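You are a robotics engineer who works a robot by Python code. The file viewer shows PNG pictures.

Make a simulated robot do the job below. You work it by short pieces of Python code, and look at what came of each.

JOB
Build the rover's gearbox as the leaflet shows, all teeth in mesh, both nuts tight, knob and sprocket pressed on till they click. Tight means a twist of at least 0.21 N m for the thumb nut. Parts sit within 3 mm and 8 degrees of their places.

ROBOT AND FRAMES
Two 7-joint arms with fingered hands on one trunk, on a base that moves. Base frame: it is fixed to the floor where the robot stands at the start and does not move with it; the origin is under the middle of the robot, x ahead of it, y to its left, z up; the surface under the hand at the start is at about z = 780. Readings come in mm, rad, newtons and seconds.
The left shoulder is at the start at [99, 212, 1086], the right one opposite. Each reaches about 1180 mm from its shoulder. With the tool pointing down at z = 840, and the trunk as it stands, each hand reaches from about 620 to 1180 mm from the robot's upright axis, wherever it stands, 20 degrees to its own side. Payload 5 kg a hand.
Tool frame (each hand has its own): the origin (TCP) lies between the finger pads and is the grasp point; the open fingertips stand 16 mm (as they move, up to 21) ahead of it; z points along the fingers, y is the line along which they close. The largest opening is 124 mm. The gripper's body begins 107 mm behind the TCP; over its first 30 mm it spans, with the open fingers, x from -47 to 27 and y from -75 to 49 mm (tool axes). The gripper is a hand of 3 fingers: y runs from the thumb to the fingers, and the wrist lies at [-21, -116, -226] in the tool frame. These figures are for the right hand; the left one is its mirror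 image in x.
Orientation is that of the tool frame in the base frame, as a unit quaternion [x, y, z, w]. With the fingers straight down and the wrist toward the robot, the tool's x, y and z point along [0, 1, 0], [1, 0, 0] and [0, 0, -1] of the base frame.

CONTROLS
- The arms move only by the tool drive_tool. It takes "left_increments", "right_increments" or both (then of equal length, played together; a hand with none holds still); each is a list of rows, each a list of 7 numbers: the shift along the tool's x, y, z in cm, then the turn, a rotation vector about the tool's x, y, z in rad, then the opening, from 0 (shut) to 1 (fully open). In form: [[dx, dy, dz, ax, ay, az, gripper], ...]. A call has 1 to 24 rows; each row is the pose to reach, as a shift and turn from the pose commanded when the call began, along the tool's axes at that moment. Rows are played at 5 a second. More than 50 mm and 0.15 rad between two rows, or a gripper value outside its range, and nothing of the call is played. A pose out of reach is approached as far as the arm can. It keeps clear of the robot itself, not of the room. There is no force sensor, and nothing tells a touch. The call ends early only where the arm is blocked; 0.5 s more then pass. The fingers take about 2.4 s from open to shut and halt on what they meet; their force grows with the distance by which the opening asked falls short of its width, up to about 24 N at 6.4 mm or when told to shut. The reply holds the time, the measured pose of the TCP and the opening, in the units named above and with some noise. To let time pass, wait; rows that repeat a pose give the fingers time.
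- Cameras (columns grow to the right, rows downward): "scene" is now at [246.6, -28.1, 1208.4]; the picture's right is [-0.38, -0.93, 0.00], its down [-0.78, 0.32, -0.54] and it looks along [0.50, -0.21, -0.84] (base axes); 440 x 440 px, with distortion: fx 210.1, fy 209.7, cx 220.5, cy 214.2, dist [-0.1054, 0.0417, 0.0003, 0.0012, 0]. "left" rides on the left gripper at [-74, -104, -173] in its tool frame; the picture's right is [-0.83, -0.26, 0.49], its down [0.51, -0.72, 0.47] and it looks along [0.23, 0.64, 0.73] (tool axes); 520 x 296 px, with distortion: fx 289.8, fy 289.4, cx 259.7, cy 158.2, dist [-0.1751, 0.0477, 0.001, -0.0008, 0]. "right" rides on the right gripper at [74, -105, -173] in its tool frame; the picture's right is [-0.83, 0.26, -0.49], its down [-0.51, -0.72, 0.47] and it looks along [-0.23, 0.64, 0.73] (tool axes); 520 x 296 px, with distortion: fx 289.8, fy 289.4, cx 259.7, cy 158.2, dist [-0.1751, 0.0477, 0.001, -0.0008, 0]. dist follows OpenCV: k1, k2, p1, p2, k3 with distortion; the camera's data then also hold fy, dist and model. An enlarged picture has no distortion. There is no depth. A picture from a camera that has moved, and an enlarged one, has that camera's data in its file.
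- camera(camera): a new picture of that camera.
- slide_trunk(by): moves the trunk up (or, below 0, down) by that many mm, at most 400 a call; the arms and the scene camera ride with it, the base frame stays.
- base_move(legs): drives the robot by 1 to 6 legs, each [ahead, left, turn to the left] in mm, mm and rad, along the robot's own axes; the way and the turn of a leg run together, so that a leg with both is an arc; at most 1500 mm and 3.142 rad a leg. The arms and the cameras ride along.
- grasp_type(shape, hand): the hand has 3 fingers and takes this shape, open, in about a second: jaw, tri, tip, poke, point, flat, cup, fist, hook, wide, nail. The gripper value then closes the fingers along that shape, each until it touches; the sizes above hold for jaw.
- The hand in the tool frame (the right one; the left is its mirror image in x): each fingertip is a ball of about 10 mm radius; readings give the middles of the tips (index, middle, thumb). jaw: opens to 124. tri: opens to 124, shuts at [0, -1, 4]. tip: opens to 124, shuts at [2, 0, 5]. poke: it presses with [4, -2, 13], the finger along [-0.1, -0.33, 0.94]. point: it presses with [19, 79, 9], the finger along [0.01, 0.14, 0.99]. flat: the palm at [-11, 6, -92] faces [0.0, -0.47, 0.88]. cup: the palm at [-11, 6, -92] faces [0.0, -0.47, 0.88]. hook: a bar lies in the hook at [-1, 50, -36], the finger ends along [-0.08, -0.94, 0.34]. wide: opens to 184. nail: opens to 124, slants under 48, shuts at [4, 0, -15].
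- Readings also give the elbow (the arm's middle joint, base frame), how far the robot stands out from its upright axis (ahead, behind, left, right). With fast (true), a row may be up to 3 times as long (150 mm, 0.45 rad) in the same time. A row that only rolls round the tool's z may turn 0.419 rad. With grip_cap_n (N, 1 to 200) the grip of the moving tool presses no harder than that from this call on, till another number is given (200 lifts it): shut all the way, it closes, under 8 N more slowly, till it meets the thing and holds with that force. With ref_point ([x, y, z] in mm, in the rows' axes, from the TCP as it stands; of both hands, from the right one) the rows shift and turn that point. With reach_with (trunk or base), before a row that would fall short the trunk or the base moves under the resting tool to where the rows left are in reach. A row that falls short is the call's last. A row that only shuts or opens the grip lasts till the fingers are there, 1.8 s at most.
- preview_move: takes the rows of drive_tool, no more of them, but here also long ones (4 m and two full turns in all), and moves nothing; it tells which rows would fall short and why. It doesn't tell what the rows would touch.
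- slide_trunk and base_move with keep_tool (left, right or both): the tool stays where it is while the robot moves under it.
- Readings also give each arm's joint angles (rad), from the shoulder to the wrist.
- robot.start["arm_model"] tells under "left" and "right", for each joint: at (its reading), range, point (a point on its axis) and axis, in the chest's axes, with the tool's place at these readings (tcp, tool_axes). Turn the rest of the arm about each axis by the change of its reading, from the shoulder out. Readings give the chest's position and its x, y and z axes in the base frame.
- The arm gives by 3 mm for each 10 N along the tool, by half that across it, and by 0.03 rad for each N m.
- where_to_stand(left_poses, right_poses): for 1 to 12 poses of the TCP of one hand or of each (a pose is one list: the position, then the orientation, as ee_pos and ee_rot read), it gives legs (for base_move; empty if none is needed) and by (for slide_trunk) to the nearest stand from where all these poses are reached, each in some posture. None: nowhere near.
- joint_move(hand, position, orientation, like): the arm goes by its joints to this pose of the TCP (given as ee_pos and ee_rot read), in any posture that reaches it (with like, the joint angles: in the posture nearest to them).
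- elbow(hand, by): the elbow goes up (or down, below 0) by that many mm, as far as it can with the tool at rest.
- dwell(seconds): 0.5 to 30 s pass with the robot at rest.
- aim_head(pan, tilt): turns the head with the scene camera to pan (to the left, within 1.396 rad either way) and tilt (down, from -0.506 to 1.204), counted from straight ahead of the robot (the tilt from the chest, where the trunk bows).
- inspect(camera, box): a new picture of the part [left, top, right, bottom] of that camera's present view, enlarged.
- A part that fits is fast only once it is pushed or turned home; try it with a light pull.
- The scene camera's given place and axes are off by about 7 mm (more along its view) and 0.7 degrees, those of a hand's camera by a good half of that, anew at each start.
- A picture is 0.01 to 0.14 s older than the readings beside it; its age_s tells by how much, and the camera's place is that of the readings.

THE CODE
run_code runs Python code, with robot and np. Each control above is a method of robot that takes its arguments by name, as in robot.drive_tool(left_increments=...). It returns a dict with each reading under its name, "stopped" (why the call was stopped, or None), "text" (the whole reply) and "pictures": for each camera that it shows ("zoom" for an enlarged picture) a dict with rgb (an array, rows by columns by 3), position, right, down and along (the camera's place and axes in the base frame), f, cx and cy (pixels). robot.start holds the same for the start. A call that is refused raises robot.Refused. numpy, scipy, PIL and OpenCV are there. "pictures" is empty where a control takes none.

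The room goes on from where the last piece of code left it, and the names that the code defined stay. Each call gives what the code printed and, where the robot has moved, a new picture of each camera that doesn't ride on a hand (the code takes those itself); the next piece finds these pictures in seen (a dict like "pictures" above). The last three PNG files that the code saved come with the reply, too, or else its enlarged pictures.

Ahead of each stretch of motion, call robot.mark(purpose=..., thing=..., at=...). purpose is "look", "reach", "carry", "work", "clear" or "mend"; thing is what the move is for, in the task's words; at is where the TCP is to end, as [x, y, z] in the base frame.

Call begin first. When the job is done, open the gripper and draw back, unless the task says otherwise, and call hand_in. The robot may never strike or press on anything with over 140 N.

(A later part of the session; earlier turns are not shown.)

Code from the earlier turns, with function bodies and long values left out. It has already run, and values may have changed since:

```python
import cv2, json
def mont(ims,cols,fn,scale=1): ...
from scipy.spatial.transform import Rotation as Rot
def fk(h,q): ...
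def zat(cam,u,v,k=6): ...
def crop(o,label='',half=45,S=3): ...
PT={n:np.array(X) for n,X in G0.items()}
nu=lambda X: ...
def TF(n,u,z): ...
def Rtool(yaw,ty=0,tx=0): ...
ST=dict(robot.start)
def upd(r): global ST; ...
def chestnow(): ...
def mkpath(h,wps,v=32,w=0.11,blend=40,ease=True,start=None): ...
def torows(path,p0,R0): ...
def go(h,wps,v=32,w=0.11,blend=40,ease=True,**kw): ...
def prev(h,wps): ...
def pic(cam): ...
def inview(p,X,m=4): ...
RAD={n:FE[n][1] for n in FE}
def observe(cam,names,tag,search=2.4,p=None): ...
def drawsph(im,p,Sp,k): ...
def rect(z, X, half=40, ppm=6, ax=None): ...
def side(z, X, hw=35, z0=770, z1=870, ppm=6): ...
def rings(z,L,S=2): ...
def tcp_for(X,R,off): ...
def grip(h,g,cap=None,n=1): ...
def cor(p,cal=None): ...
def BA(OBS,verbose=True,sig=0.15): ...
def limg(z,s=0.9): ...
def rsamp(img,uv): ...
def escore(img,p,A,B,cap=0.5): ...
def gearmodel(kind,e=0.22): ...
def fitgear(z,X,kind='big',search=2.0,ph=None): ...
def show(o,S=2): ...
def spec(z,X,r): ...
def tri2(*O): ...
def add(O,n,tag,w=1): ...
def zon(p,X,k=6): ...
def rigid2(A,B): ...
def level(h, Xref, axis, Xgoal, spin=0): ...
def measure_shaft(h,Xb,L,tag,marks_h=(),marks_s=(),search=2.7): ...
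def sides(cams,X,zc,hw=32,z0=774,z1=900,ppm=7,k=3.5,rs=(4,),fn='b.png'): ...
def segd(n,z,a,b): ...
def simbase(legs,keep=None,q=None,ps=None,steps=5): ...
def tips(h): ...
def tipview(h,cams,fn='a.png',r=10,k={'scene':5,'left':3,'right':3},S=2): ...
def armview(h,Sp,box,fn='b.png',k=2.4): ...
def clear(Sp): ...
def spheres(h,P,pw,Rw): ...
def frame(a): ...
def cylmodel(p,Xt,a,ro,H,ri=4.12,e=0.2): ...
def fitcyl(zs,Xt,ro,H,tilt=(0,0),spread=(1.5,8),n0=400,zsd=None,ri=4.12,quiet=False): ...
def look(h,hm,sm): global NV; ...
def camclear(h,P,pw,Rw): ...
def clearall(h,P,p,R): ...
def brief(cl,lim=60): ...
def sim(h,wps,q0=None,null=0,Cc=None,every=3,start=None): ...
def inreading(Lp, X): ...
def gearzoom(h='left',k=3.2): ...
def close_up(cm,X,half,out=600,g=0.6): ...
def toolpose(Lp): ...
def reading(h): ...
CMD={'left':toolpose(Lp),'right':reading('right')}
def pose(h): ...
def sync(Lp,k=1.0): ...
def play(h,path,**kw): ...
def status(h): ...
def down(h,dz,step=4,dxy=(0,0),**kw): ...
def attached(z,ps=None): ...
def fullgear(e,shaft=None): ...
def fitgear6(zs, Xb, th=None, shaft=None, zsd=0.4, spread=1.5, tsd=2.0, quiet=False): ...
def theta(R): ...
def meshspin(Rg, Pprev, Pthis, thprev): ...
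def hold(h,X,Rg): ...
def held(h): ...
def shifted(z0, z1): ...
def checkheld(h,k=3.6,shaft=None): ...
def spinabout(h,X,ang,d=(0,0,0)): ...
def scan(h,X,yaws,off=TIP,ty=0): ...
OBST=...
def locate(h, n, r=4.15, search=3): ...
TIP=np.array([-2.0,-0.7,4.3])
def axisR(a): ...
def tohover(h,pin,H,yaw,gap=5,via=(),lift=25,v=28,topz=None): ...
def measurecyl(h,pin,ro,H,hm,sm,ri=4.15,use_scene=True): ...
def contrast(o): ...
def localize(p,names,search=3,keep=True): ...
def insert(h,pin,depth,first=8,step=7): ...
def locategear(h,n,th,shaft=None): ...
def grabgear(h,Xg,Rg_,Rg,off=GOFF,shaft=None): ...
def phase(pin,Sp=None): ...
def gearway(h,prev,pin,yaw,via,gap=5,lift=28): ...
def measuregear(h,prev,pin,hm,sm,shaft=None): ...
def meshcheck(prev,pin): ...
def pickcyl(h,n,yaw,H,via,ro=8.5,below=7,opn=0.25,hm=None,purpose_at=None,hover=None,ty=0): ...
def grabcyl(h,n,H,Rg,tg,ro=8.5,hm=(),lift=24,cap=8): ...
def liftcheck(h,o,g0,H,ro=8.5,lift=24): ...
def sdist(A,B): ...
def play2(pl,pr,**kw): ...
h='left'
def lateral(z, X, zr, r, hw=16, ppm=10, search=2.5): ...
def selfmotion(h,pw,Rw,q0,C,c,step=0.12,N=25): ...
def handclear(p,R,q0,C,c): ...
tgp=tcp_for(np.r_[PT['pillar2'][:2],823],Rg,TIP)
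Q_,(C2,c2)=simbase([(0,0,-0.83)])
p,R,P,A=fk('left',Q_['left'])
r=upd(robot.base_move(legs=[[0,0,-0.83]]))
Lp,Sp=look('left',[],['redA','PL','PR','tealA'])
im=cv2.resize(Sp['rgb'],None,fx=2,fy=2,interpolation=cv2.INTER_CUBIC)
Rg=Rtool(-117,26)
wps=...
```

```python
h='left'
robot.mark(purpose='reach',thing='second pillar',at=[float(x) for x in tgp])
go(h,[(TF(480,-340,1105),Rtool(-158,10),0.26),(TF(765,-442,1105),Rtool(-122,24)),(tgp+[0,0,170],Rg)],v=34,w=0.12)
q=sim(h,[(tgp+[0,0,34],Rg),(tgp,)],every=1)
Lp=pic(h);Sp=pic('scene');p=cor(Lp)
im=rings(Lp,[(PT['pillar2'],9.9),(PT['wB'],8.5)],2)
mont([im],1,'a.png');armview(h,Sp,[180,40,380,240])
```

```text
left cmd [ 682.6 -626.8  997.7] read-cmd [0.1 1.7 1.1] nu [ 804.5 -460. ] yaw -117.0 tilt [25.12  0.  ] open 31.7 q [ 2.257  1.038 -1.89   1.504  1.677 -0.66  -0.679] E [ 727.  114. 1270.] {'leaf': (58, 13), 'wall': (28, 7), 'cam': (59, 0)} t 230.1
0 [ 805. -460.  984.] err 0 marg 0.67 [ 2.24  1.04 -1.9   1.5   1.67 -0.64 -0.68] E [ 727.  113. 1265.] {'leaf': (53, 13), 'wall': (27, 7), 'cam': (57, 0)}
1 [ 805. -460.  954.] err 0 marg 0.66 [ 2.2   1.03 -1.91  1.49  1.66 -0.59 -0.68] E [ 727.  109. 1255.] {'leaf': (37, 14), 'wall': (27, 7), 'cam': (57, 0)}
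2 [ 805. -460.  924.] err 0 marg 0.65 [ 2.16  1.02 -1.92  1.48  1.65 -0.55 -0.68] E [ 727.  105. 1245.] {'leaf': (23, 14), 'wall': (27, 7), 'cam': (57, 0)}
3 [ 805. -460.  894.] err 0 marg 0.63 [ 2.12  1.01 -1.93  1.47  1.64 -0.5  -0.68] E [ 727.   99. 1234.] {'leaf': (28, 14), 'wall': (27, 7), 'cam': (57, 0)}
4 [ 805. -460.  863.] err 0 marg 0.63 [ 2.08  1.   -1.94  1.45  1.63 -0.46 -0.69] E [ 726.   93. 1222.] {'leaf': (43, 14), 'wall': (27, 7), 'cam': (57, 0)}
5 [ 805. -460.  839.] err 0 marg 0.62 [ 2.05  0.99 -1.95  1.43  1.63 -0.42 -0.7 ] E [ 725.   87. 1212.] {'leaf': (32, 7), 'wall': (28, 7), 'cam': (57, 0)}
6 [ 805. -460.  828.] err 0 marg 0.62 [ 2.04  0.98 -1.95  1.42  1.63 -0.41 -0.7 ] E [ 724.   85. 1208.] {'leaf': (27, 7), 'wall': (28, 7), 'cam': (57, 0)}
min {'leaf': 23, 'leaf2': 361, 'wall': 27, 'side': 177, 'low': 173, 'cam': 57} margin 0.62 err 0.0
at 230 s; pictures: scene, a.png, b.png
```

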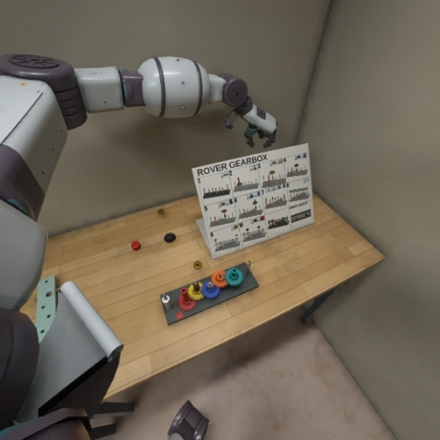

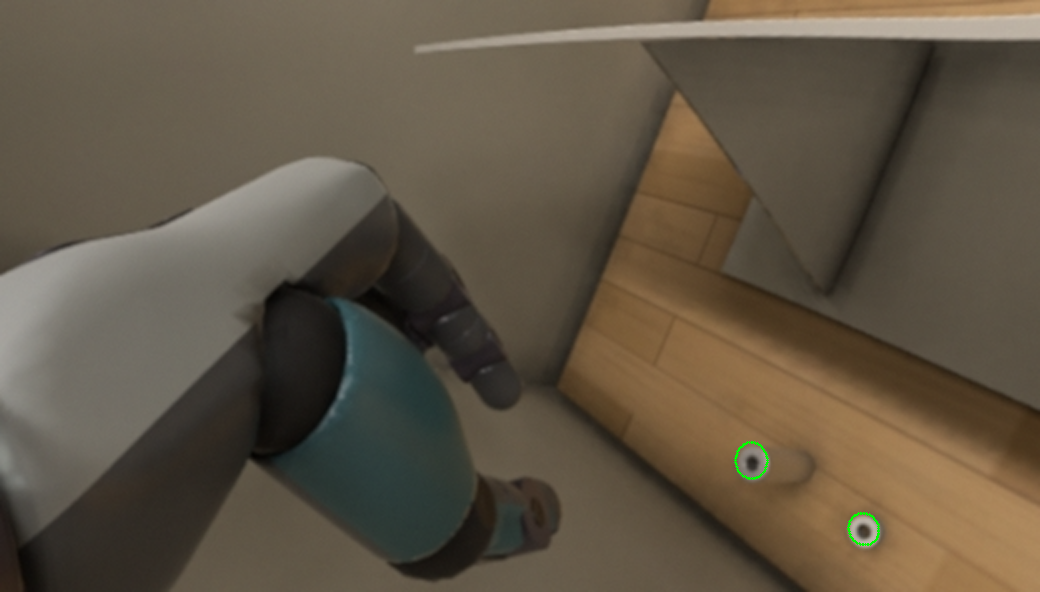

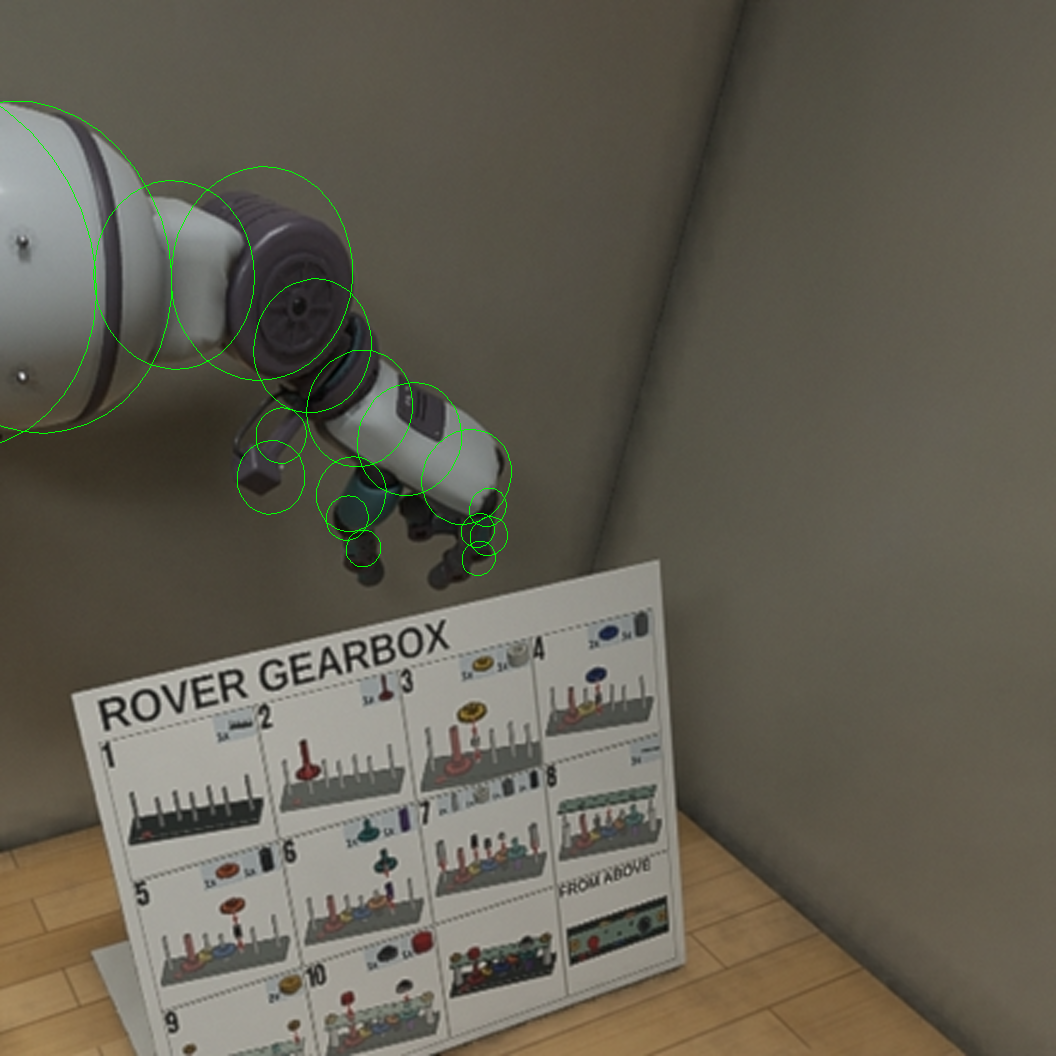

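```python
def polyline(im,p,pts,S,c=(0,255,0)):
    for X in pts:
        uv=inview(p,X,0)
        if uv is not None: cv2.circle(im,(int((uv[0]+.5)*S),int((uv[1]+.5)*S)),1,c,-1)
im=cv2.resize(Lp['rgb'],None,fx=3,fy=3,interpolation=cv2.INTER_CUBIC)
polyline(im,Lp,[TF(681,u,1044) for u in range(-581,-149,4)],3)
polyline(im,Lp,[TF(866,u,777) for u in range(-700,-149,6)],3,(255,0,0))
polyline(im,Lp,[TF(n,-695,777) for n in range(500,866,6)],3,(255,0,0))
mont([im],1,'a.png')
```

```text
at 230 s; pictures: a.png
```

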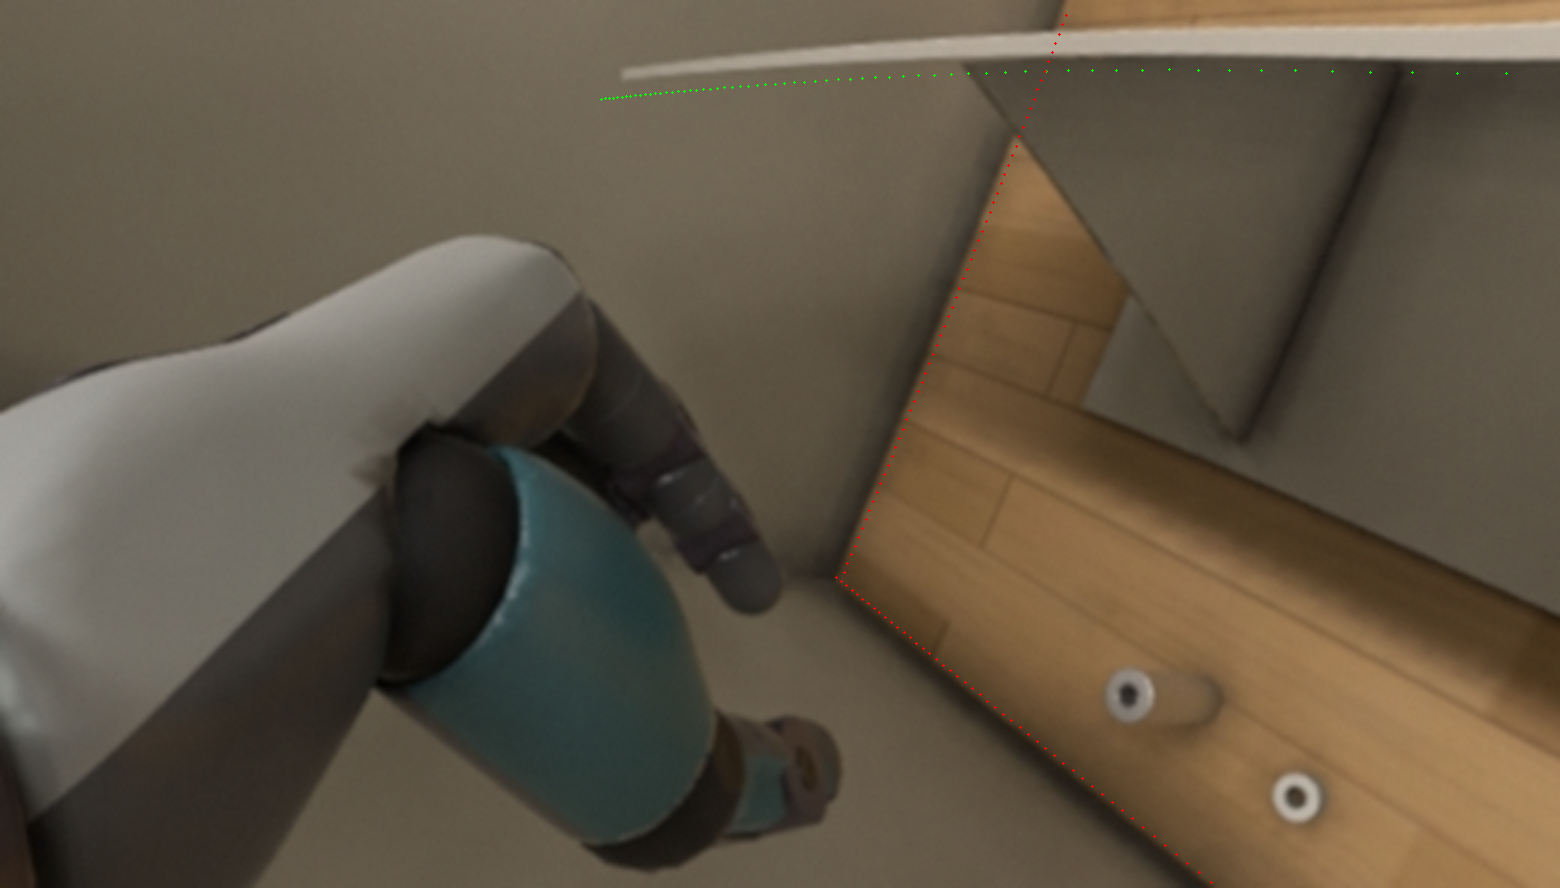

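```python
go(h,[(tgp+[0,0,32],Rg)],v=22)
Lp,Sp=look(h,['wB'],[]);sync(Lp)
o=locate(h,'pillar2',r=9.7,search=2.5)
mont([Lp['rgb'],cv2.resize(crop(o,half=110,S=2),(296,296))],2,'a.png',1.5)
```

```text
left cmd [ 682.6 -626.8  859.7] read-cmd [-0.1  0.1  1.3] nu [ 804.5 -460. ] yaw -117.0 tilt [25.12  0.  ] open 31.7 q [ 2.073  0.995 -1.937  1.44   1.634 -0.454 -0.693] E [ 725.   93. 1223.] {'leaf': (43, 7), 'wall': (28, 7), 'cam': (58, 0)} t 232.2
l59 delta [-0.56 -0.62  0.44  0.93 -0.83  0.01] {'wB': 0.05} dropped []
sync [-0.94 -1.25  1.93] [-0.04 -0.15 -0.26]
pillar2 seen [ 683.23 -625.84  833.05] d [0.11 0.47] r 10.04 rms 0.10
at 232 s; pictures: scene, c.png, a.png
```

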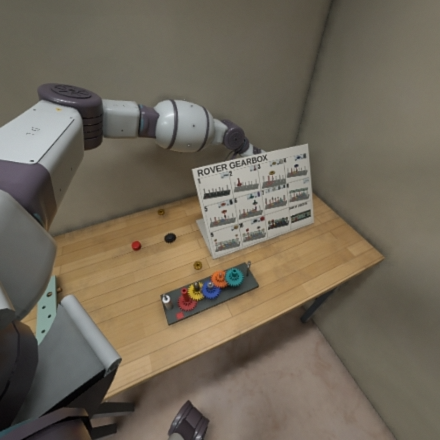

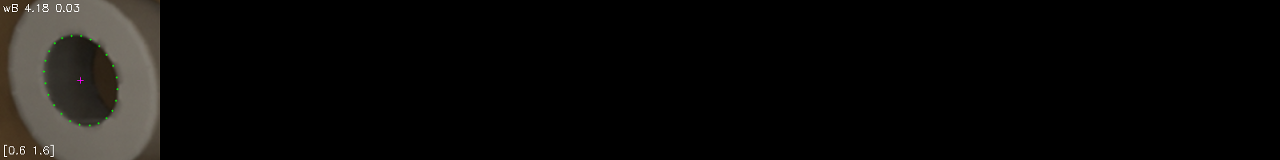

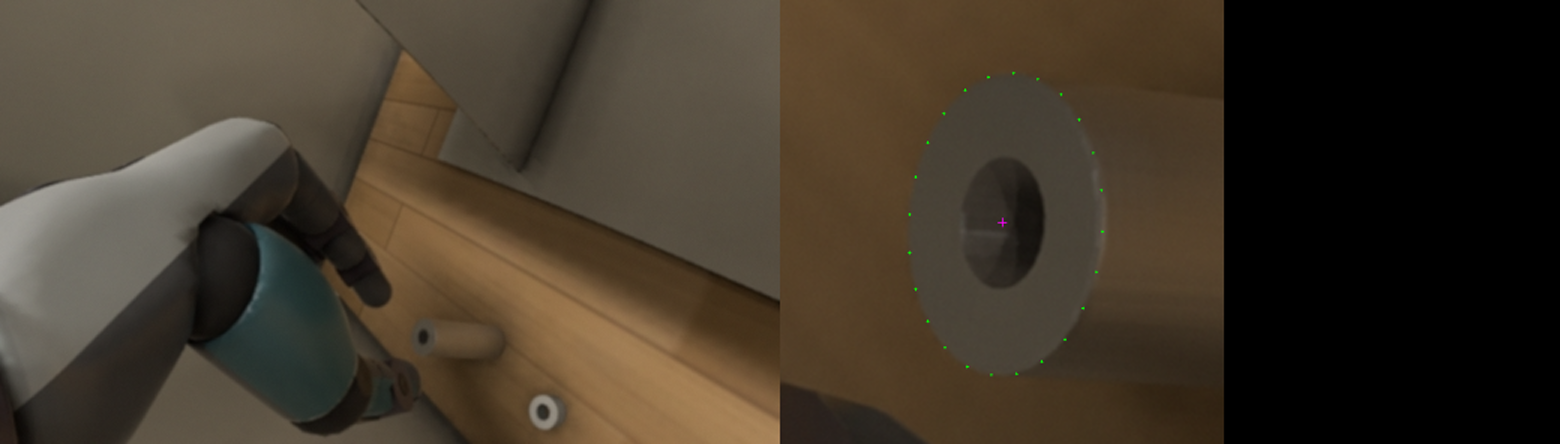

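```python
t2=tcp_for(np.r_[o['X'][:2],823.5],Rg,TIP)
go(h,[(t2+[0,0,(pose(h)[0][2]-t2[2])*0.6],Rg),(t2,)],v=9,blend=8)
grip(h,0,cap=10,n=2);g0=zat(h,290,222,3.2)
robot.mark(purpose='carry',thing='second pillar',at=[float(x) for x in np.r_[PT['PR'][:2],856]])
down(h,-24,8);g1=zat(h,290,222,3.2)
Xs,a,ims=fitcyl([attached(g1)],o['X']+[0,0,24],9.9,56,ri=4.25,spread=(1.5,4),zsd=0.3,n0=700);hold(h,Xs-a*56,axisR(a))
mont([g0['rgb'],g1['rgb']],2,'a.png',1.5);mont([ims[0]],1,'b.png')
```

```text
left cmd [ 682.7 -626.3  828.2] read-cmd [ 1.3 -0.4 -0.3] nu [ 804.5 -459.5] yaw -117.0 tilt [25.12  0.  ] open 31.7 q [ 2.035  0.981 -1.955  1.417  1.63  -0.394 -0.689] E [ 723.   87. 1210.] {'leaf': (26, 7), 'wall': (28, 7), 'cam': (56, 0)} t 233.7
left open 14.5 [[-2.9, 15.4, 4.9], [13.1, -3.9, -65.6], [0.2, -19.6, 3.0]] [683.9, -626.7, 828.0] t 235.5
cmd [ 682.7 -626.3  852.2] read-cmd [ 0.2  1.2 -1.2] open 14.5
top [ 682.59 -626.7   857.13] bottom [ 685.39 -623.69  801.28] tilt [-2.9 -3.1] score 0.432
at 237 s; pictures: scene, a.png, b.png
```

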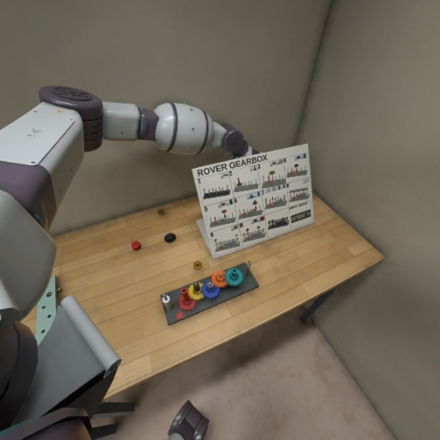

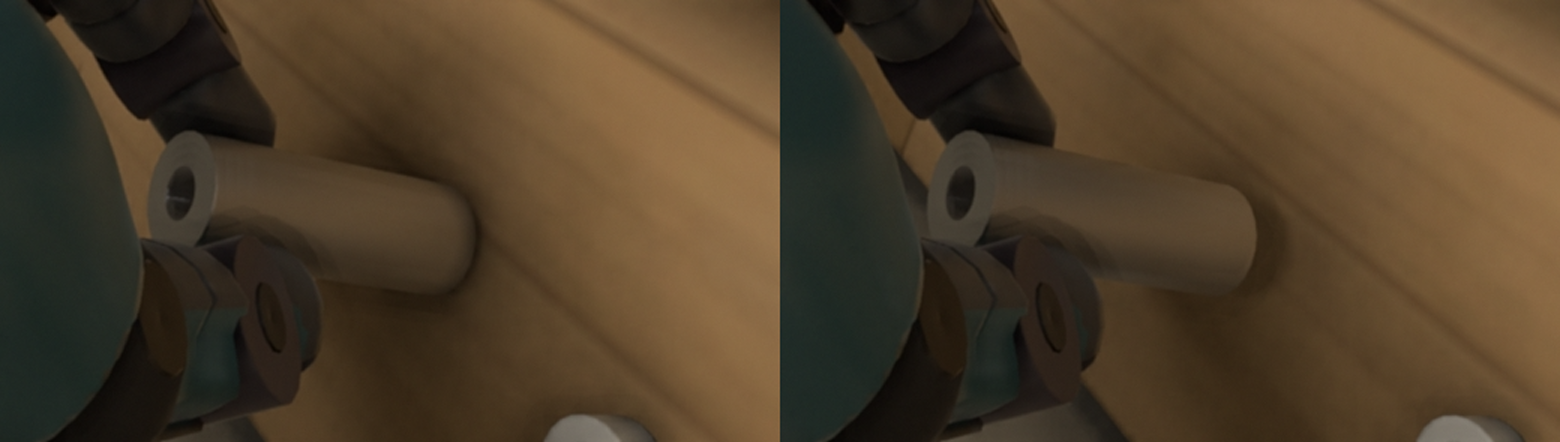

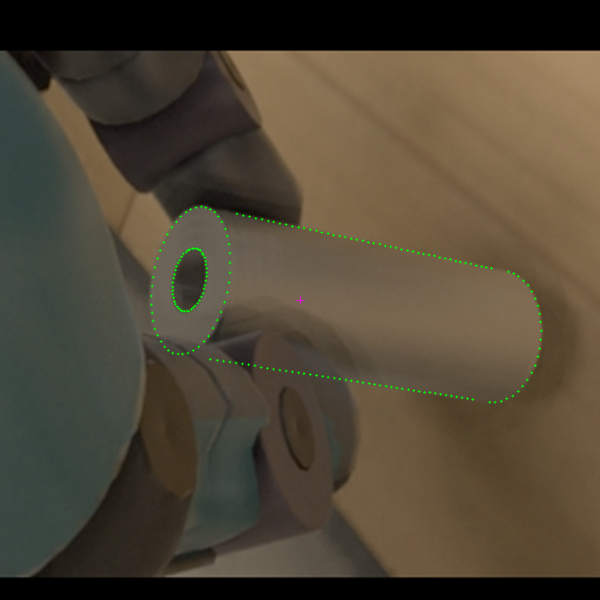

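```python
p,R=pose(h)
wend=tohover(h,'PR',56,-145,gap=4,lift=40)
Rt=wend[0][1];rv=Rot.from_matrix(Rt@R.T).as_rotvec();Rf=lambda f:Rot.from_rotvec(rv*f).as_matrix()@R
wps=[(np.r_[p[:2],1060],R),(TF(770,-440,1135),R),(TF(620,-350,1135),Rf(0.4)),(TF(470,-250,1050),Rf(0.9))]+wend
q=sim(h,wps+[(wend[1][0]-[0,0,70],)],every=3)
print(Rt[2])
```

```text
0 [ 805. -460.  866.] err 0 marg 0.63 [ 2.08  1.   -1.93  1.44  1.64 -0.46 -0.69] E [ 725.   94. 1223.] {'leaf': (42, 14), 'wall': (28, 7), 'cam': (57, 0)}
3 [ 805. -460.  960.] err 0 marg 0.67 [ 2.2   1.03 -1.9   1.49  1.66 -0.6  -0.68] E [ 726.  111. 1258.] {'leaf': (41, 14), 'wall': (27, 7), 'cam': (57, 0)}
6 [ 803. -459. 1054.] err 0 marg 0.66 [ 2.31  1.04 -1.86  1.5   1.7  -0.74 -0.68] E [ 724.  119. 1289.] {'wall': (29, 7), 'cam': (57, 0)}
9 [ 763. -436. 1133.] err 0 marg 0.53 [ 2.43  1.08 -1.84  1.62  1.68 -0.86 -0.59] E [ 722.  146. 1315.] {'wall': (53, 6), 'cam': (57, 0)}
12 [ 682. -387. 1135.] err 0 marg 0.50 [ 2.47  1.19 -1.83  1.87  1.66 -0.86 -0.53] E [ 723.  195. 1307.] {'cam': (57, 0)}
15 [ 603. -339. 1125.] err 0 marg 0.43 [ 2.49  1.27 -1.83  2.08  1.64 -0.86 -0.49] E [ 721.  236. 1295.] {'cam': (57, 0)}
18 [ 532. -292. 1085.] err 0 marg 0.24 [ 2.46  1.36 -1.85  2.28  1.6  -0.79 -0.49] E [ 717.  270. 1274.] {'cam': (57, 0)}
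21 [ 465. -247. 1039.] err 0 marg 0.07 [ 2.4   1.41 -1.9   2.45  1.5  -0.72 -0.47] E [ 712.  294. 1256.] {'cam': (57, 0)}
24 [ 428. -222.  957.] err 4 marg 0.00 [ 2.26  1.41 -2.01  2.51  1.2  -0.59 -0.36] E [ 713.  292. 1237.] {'cam': (59, 0)}
27 [ 427. -222.  869.] err 0 marg 0.06 [ 2.08  1.36 -2.08  2.46  0.87 -0.46 -0.21] E [ 719.  268. 1217.] {'cam': (57, 0)}
28 [ 427. -222.  857.] err 0 marg 0.07 [ 2.06  1.35 -2.08  2.44  0.83 -0.45 -0.19] E [ 719.  264. 1213.] {'cam': (57, 0)}
min {'leaf': 24, 'leaf2': 213, 'wall': 27, 'side': 177, 'low': 193, 'cam': 57} margin 0.00 err 4.4
[ 0.4335294   0.07318173 -0.89816295]
at 237 s; pictures: none, as the robot has not moved
```

```python
for yaw in(-170,-185):
    wend=tohover(h,'PR',56,yaw,gap=4,lift=40)
    Rt=wend[0][1];rv=Rot.from_matrix(Rt@R.T).as_rotvec();Rf=lambda f:Rot.from_rotvec(rv*f).as_matrix()@R
    wps=[(np.r_[p[:2],1060],R),(TF(770,-440,1135),R),(TF(620,-350,1135),Rf(0.45)),(TF(470,-250,1050),Rf(0.9))]+wend
    q=sim(h,wps+[(wend[1][0]-[0,0,70],)],every=3)
    pf=wend[1][0]-[0,0,70];Sp_=spheres(h,fk(h,q)[2]@chestnow()[0].T+chestnow()[1],pf,Rt)[10:]
    print([round(float(np.hypot(max(np.linalg.norm(s[:2]-PT['P5'][:2])-7.5,0),max(s[2]-870,0))-s[3])) for s in Sp_])
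```

```text
0 [ 805. -460.  866.] err 0 marg 0.63 [ 2.08  1.   -1.93  1.44  1.64 -0.46 -0.69] E [ 725.   94. 1223.] {'leaf': (42, 14), 'wall': (28, 7), 'cam': (57, 0)}
3 [ 805. -460.  960.] err 0 marg 0.67 [ 2.2   1.03 -1.9   1.49  1.66 -0.6  -0.68] E [ 726.  111. 1258.] {'leaf': (41, 14), 'wall': (27, 7), 'cam': (57, 0)}
6 [ 803. -459. 1054.] err 0 marg 0.66 [ 2.31  1.04 -1.86  1.5   1.7  -0.74 -0.68] E [ 724.  119. 1289.] {'wall': (29, 7), 'cam': (57, 0)}
9 [ 763. -436. 1133.] err 0 marg 0.54 [ 2.43  1.08 -1.84  1.62  1.69 -0.86 -0.61] E [ 722.  146. 1314.] {'wall': (52, 6), 'cam': (57, 0)}
12 [ 682. -387. 1135.] err 0 marg 0.53 [ 2.44  1.19 -1.8   1.82  1.8  -0.88 -0.75] E [ 724.  195. 1301.] {'cam': (57, 0)}
15 [ 603. -339. 1125.] err 0 marg 0.51 [ 2.43  1.27 -1.77  2.    1.92 -0.89 -0.91] E [ 722.  232. 1286.] {'cam': (57, 0)}
18 [ 532. -292. 1085.] err 0 marg 0.35 [ 2.37  1.34 -1.78  2.16  1.99 -0.85 -1.06] E [ 719.  262. 1267.] {'cam': (57, 0)}
21 [ 465. -247. 1039.] err 0 marg 0.21 [ 2.31  1.39 -1.81  2.3   2.03 -0.81 -1.21] E [ 716.  281. 1252.] {'cam': (57, 0)}
24 [ 428. -222.  957.] err 0 marg 0.15 [ 2.19  1.39 -1.9   2.37  1.93 -0.69 -1.31] E [ 716.  279. 1234.] {'cam': (57, 0)}
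27 [ 427. -222.  869.] err 0 marg 0.20 [ 2.06  1.34 -1.99  2.31  1.85 -0.54 -1.39] E [ 721.  258. 1216.] {'cam': (57, 0)}
28 [ 427. -222.  857.] err 0 marg 0.21 [ 2.04  1.33 -2.    2.3   1.84 -0.52 -1.41] E [ 722.  254. 1213.] {'cam': (57, 0)}
min {'leaf': 24, 'leaf2': 219, 'wall': 27, 'side': 177, 'low': 194, 'cam': 57} margin 0.15 err 0.0
[141, 93, 65, 47, 156, 157, 51, 46, 44, 59, 34, 40, 57]
0 [ 805. -460.  866.] err 0 marg 0.63 [ 2.08  1.   -1.93  1.44  1.64 -0.46 -0.69] E [ 725.   94. 1223.] {'leaf': (42, 14), 'wall': (28, 7), 'cam': (57, 0)}
3 [ 805. -460.  960.] err 0 marg 0.67 [ 2.2   1.03 -1.9   1.49  1.66 -0.6  -0.68] E [ 726.  111. 1258.] {'leaf': (41, 14), 'wall': (27, 7), 'cam': (57, 0)}
6 [ 803. -459. 1054.] err 0 marg 0.66 [ 2.31  1.04 -1.86  1.5   1.7  -0.74 -0.68] E [ 724.  119. 1289.] {'wall': (29, 7), 'cam': (57, 0)}
9 [ 763. -436. 1133.] err 0 marg 0.54 [ 2.43  1.08 -1.84  1.61  1.7  -0.86 -0.62] E [ 722.  146. 1314.] {'wall': (52, 6), 'cam': (57, 0)}
12 [ 682. -387. 1135.] err 0 marg 0.55 [ 2.42  1.19 -1.78  1.8   1.88 -0.9  -0.87] E [ 724.  193. 1299.] {'cam': (57, 0)}
15 [ 603. -339. 1125.] err 0 marg 0.56 [ 2.39  1.26 -1.74  1.95  2.05 -0.94 -1.11] E [ 723.  226. 1283.] {'cam': (51, 0)}
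18 [ 532. -292. 1085.] err 0 marg 0.42 [ 2.33  1.32 -1.73  2.09  2.16 -0.95 -1.33] E [ 722.  249. 1266.] {'cam': (50, 0)}
21 [ 465. -247. 1039.] err 0 marg 0.30 [ 2.25  1.34 -1.75  2.21  2.22 -0.95 -1.53] E [ 721.  258. 1252.] {'cam': (51, 0)}
24 [ 428. -222.  957.] err 0 marg 0.24 [ 2.13  1.33 -1.83  2.27  2.16 -0.86 -1.66] E [ 722.  253. 1232.] {'cam': (57, 0)}
27 [ 427. -222.  869.] err 0 marg 0.30 [ 2.01  1.29 -1.91  2.22  2.1  -0.74 -1.77] E [ 725.  235. 1210.] {'cam': (57, 0)}
28 [ 427. -222.  857.] err 0 marg 0.31 [ 1.99  1.28 -1.92  2.21  2.1  -0.72 -1.79] E [ 725.  232. 1207.] {'leaf': (57, 9), 'cam': (57, 0)}
min {'leaf': 24, 'leaf2': 234, 'wall': 27, 'side': 177, 'low': 194, 'cam': 50} margin 0.24 err 0.0
[148, 98, 68, 45, 165, 166, 59, 56, 34, 51, 42, 29, 48]
at 237 s; pictures: none, as the robot has not moved
```

```python
wend=tohover(h,'PR',56,-178,gap=5,lift=40)
Rt=wend[0][1];rv=Rot.from_matrix(Rt@R.T).as_rotvec();Rf=lambda f:Rot.from_rotvec(rv*f).as_matrix()@R
wps=[(np.r_[p[:2],1060],R),(TF(770,-440,1135),R),(TF(620,-350,1135),Rf(0.45)),(TF(470,-250,1050),Rf(0.9))]+wend
go(h,wps,v=32,w=0.11,blend=60)
Lp,Sp=measurecyl(h,'PR',9.9,56,['tealA','redA'],['redA','PL','tealA'],ri=4.25)
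mont([Lp['rgb']],1,'b.png',2)
```

```text
left cmd [ 367.3 -310.8  928.2] read-cmd [-0.8 -0.4 -0.4] nu [ 427.1 -221.7] yaw 182.0 tilt [24.84  4.19] open 14.4 q [ 2.128  1.356 -1.892  2.314  2.039 -0.726 -1.532] E [ 721.  262. 1224.] {'cam': (56, 0)} t 243.0
l60 delta [ 0.31 -1.03 -0.02  0.97  0.38 -0.3 ] {'tealA': 0.05} dropped []
s60 delta [-0.03  0.11  0.04 -0.11 -0.04 -0.02] {'redA': 0.08, 'PL': 0.2, 'tealA': 0.12} dropped []
sync [-1.77  0.2  -1.95] [-0.15 -0.01  0.32]
top [ 366.55 -311.15  930.68] bottom [ 363.69 -310.74  874.75] tilt [ 2.9 -0.4] score 0.358
off pin [-3.61  0.27  2.67]
at 243 s; pictures: scene, c.png, a.png, b.png
```

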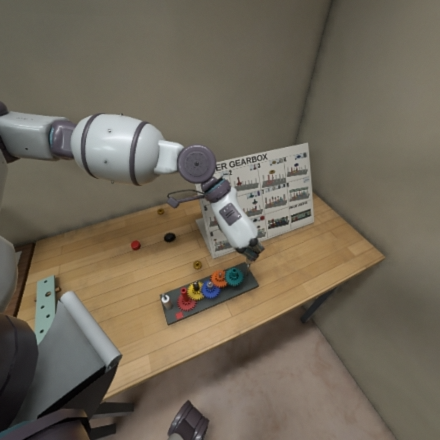

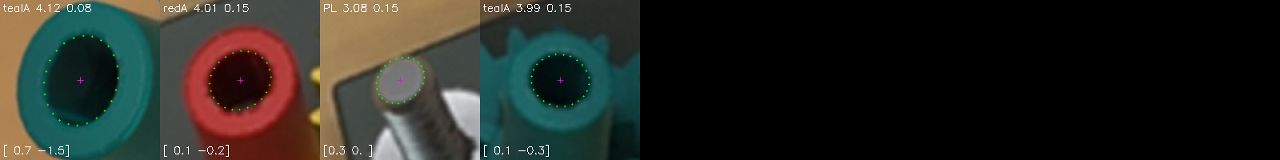

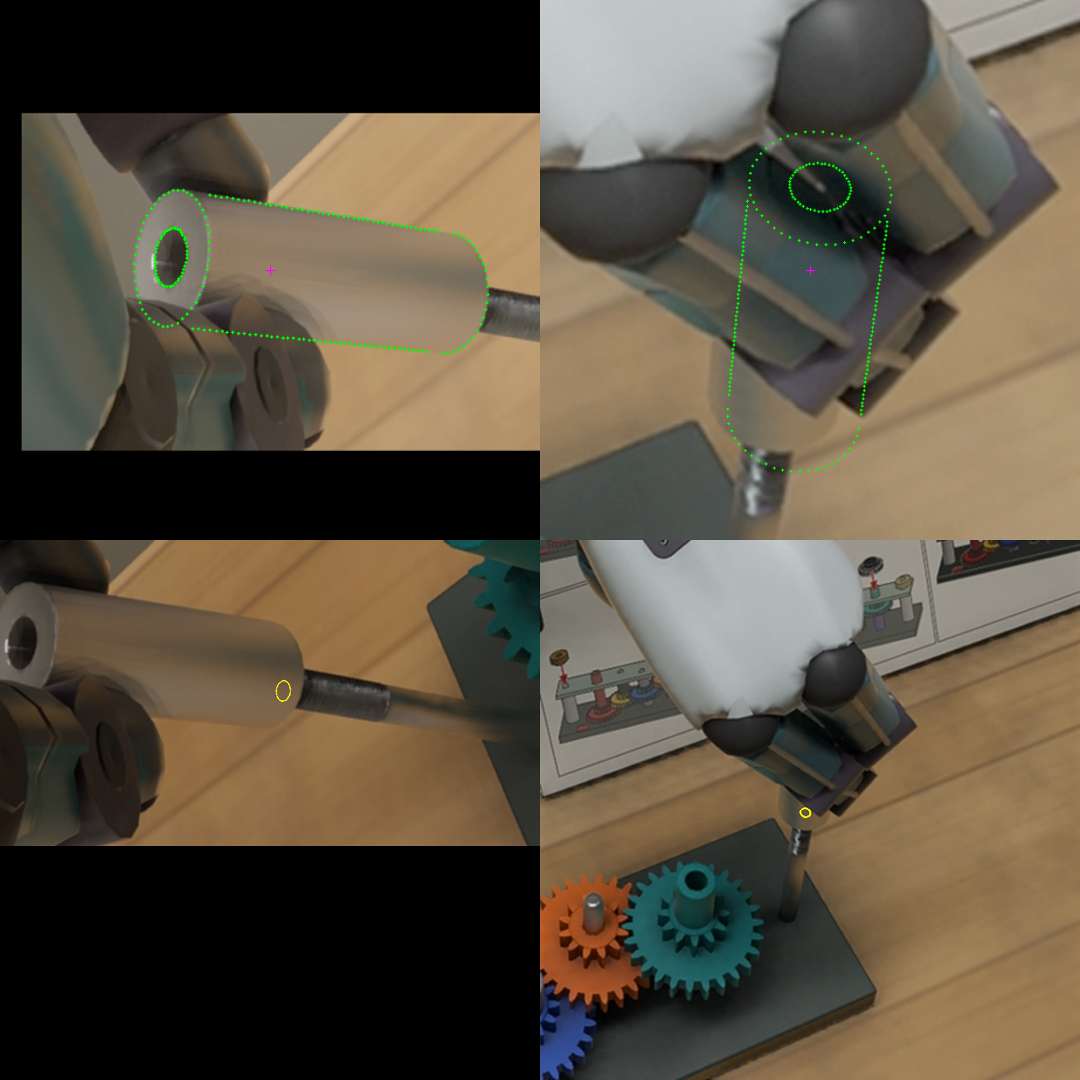

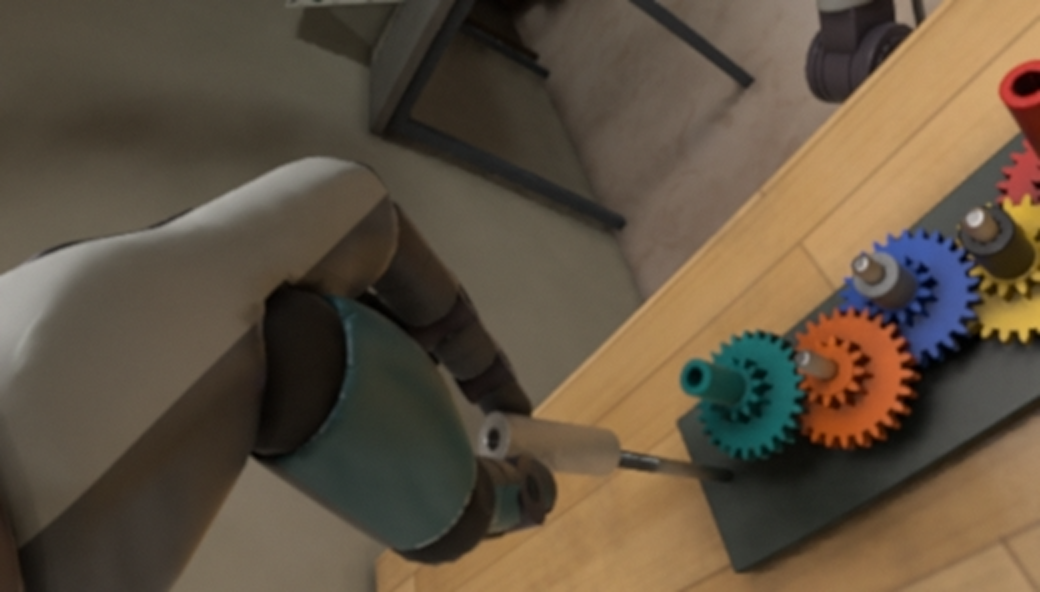

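```python
RAD.update(P2=2.15,P3=2.15,P4=2.15)
Lp,Sp=look(h,['tealA','P2','P3','P4'],['redA','PL','tealA']);sync(Lp)
X,Rg_=held(h);Xt=X+Rg_[:,2]*56
z1=zat(h,290,222,3.2);z1['tag']=Lp['tag']
Xs,a,ims=fitcyl([z1],Xt+[0,0,1],9.9,56,ri=4.25,spread=(2,3),zsd=3,n0=800)
d=np.abs(z1['rgb'].astype(int)-g1['rgb']).astype(np.uint8)
mont([g1['rgb'],z1['rgb'],cv2.resize(ims[0],(296,296))],3,'a.png',1.0)
zl=zon(Lp,np.r_[PT['PR'][:2],860],3.5);zs_=zon(Sp,np.r_[PT['PR'][:2],865],6)
for z in(zl,zs_):
    print('post',lateral(z,PT['PR'],(800,835),3.9)[::2],lateral(z,PT['PR'],(842,858),3.9)[::2],'pillar',lateral(z,PT['PR'],(876,886),9.9),lateral(z,PT['PR'],(886,900),9.9)[::2])
ims=[side(z,PT['PR'],hw=24,z0=800,z1=915,ppm=9) for z in(zs_,zl)]
for im in ims:
    for x in(0,4,-4,10,-10): im[::8,int(round((24+x)*9-.5))]=(0,255,0)
mont(ims,2,'b.png')
```

```text
l61 delta [ 0.18 -1.19 -0.86  0.55  0.51 -0.62] {'tealA': 0.21, 'P2': 0.11, 'P4': 0.52} dropped ['P3']
s61 delta [-0.03  0.12  0.04 -0.11 -0.04 -0.02] {'redA': 0.06, 'PL': 0.21, 'tealA': 0.15} dropped []
sync [0.66 0.31 0.47] [ 0.02 -0.02  0.05]
top [ 367.83 -310.16  931.66] bottom [ 364.81 -310.05  875.74] tilt [ 3.1 -0.1] score 0.519
post (np.float64(0.8499999999999881), np.float64(3.7499999999999996)) (np.float64(0.7999999999999883), np.float64(3.6999999999999997)) pillar (np.float64(2.1499999999999835), array([-0.66539862,  0.74648823,  0.        ]), np.float64(9.950000000000005)) (np.float64(1.699999999999985), np.float64(9.900000000000004))
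post (np.float64(-0.15000000000000835), np.float64(3.7499999999999996)) (np.float64(-0.40000000000000746), np.float64(3.6999999999999997)) pillar (np.float64(-0.7000000000000064), array([-0.76945616, -0.63869963,  0.        ]), np.float64(10.200000000000008)) (np.float64(-0.3000000000000078), np.float64(9.6))
at 243 s; pictures: c.png, a.png, b.png
```

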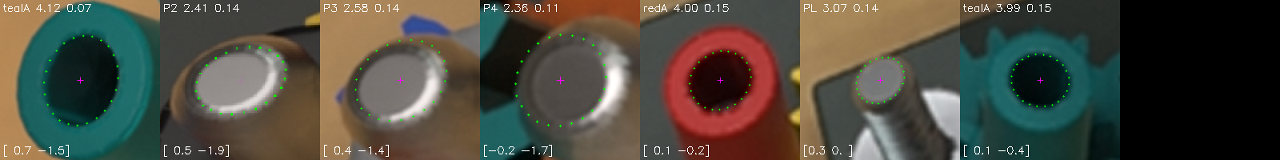

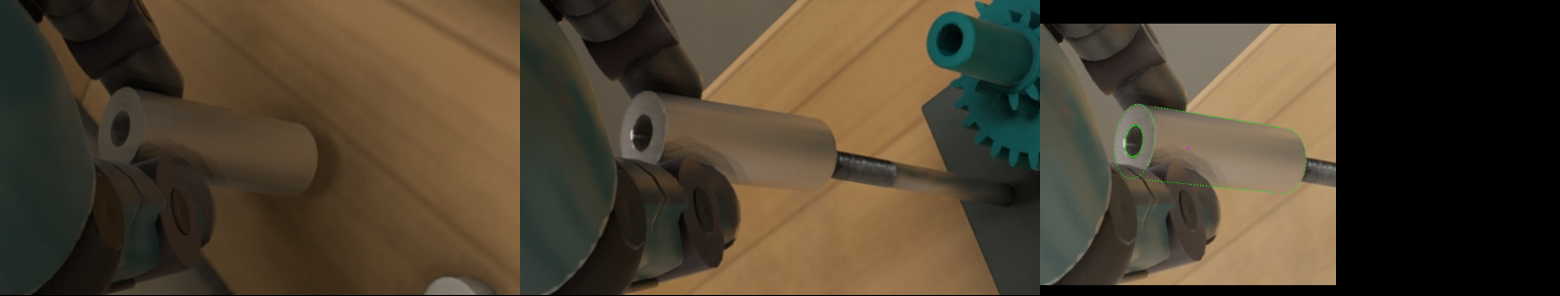

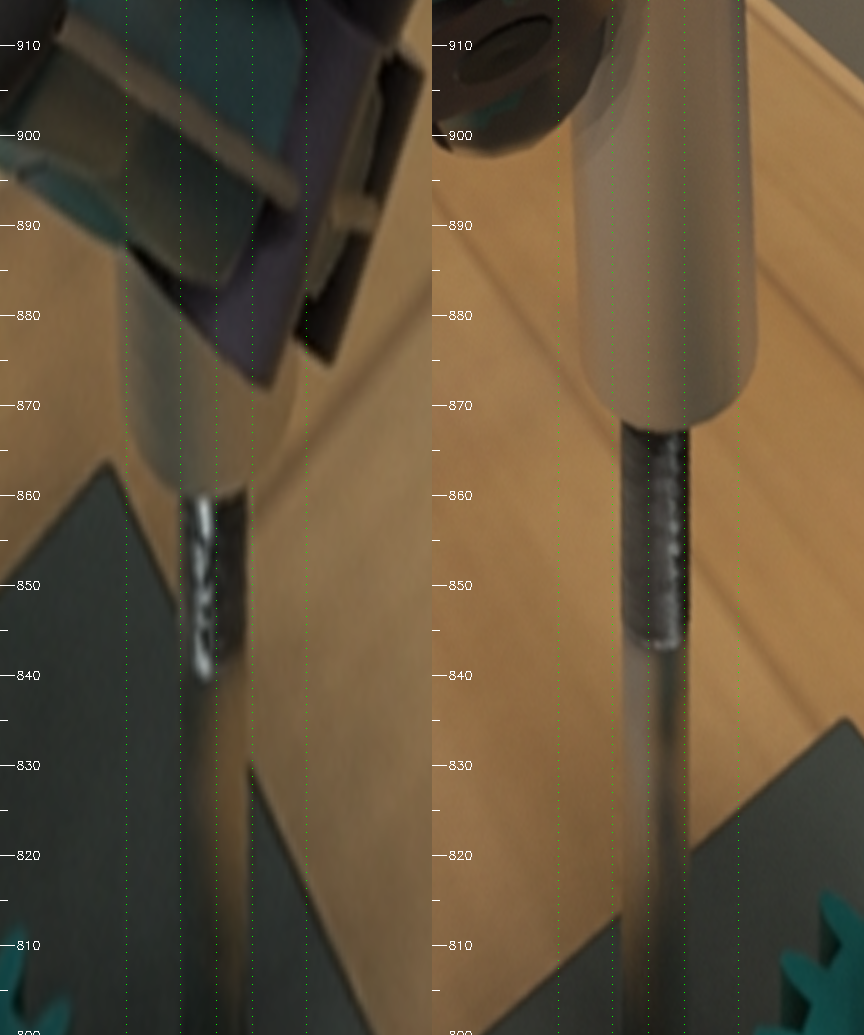

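```python
a=np.array([np.tan(np.radians(3.0)),np.tan(np.radians(-0.4)),1]);a/=np.linalg.norm(a)
hold(h,np.r_[PT['PR'][:2]+[-0.57,1.47],878],axisR(a))
X,Rg_=held(h);tg,Rt=level(h,X,Rg_[:,2],np.r_[PT['PR'][:2],875])
p,R=pose(h);rv=Rot.from_matrix(Rt@R.T).as_rotvec()
play(h,[((p+tg)/2,Rot.from_rotvec(rv/2).as_matrix()@R,0),(tg,Rt,0)])
def postcheck(pin,zp=((800,835),(842,856)),zq=((875,884),(886,900)),r=9.9,fn='b.png',z0=800,z1=915):
    Lp,Sp=look(h,[],['redA','PL','tealA'])
    zl=attached(zon(Lp,np.r_[PT[pin][:2],860],3.5));zs_=zon(Sp,np.r_[PT[pin][:2],865],6)
    for z in(zl,zs_):
        print('post',[round(lateral(z,PT[pin],k,3.9)[0],2) for k in zp],'part',[np.round(lateral(z,PT[pin],k,r)[::2],2) for k in zq],lateral(z,PT[pin],zq[0],r)[1].round(2))
    ims=[side(z,PT[pin],hw=24,z0=z0,z1=z1,ppm=9) for z in(zs_,zl)]
    for im in ims:
        for x in(0,4,-4,r,-r): im[::8,int(round((24+x)*9-.5))]=(0,255,0)
    mont(ims,2,fn);return Lp,Sp
Lp,Sp=postcheck('PR')
```

```text
s62 delta [-0.01  0.09  0.03 -0.08 -0.02 -0.02] {'redA': 0.08, 'PL': 0.17, 'tealA': 0.08} dropped []
post [np.float64(0.65), np.float64(0.75)] part [array([0.85, 9.85]), array([0.9, 9.9])] [-0.69  0.73  0.  ]
post [np.float64(-0.25), np.float64(-0.55)] part [array([0.6, 9.8]), array([-1.4,  9.6])] [-0.77 -0.64  0.  ]
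at 244 s; pictures: scene, c.png, b.png
```

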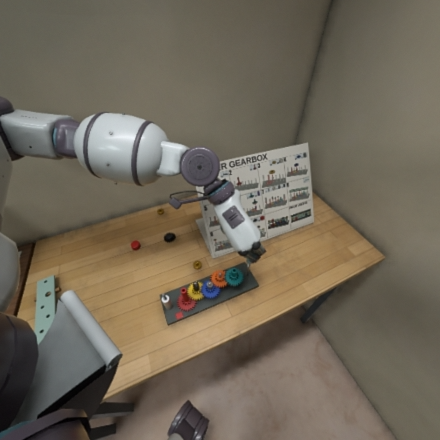

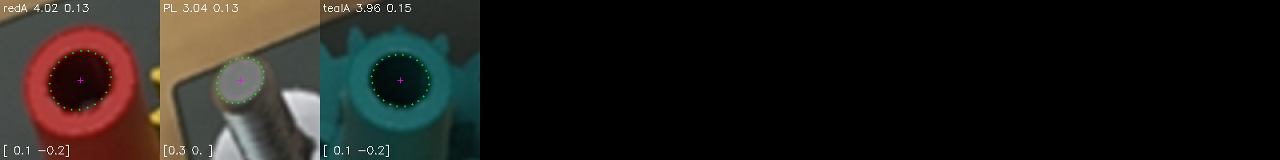

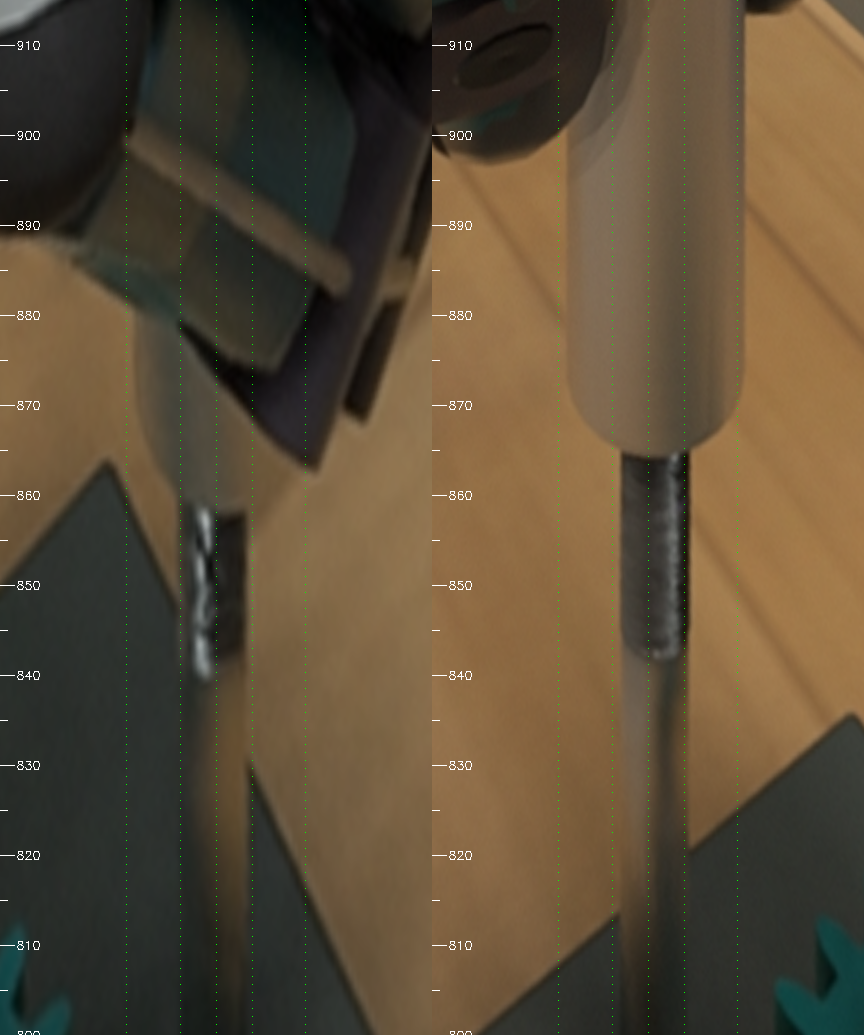

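```python
X,Rg_=held(h);hold(h,np.r_[PT['PR'][:2]-[0.8,0.47],X[2]],Rg_)
insert(h,'PR',22,first=7,step=5)
z2=zat(h,290,222,3.2)
Lp,Sp=postcheck('PR',zp=((800,825),(825,835)),zq=((852,862),(862,880)),z0=790,z1=900)
mont([z1['rgb'],z2['rgb']],2,'a.png',1.4)
```

```text
read-cmd [-0.7 -0.8  1.7] open 14.4
s63 delta [-0.02  0.13  0.01 -0.13 -0.04 -0.02] {'redA': 0.01, 'PL': 0.1, 'tealA': 0.1} dropped []
post [np.float64(0.35), np.float64(0.45)] part [array([0.7, 9.9]), array([0.75, 9.95])] [-0.69  0.73  0.  ]
post [np.float64(0.1), np.float64(1.8)] part [array([2.05, 9.65]), array([ 2.45, 10.2 ])] [-0.77 -0.64  0.  ]
at 246 s; pictures: scene, c.png, b.png, a.png
```

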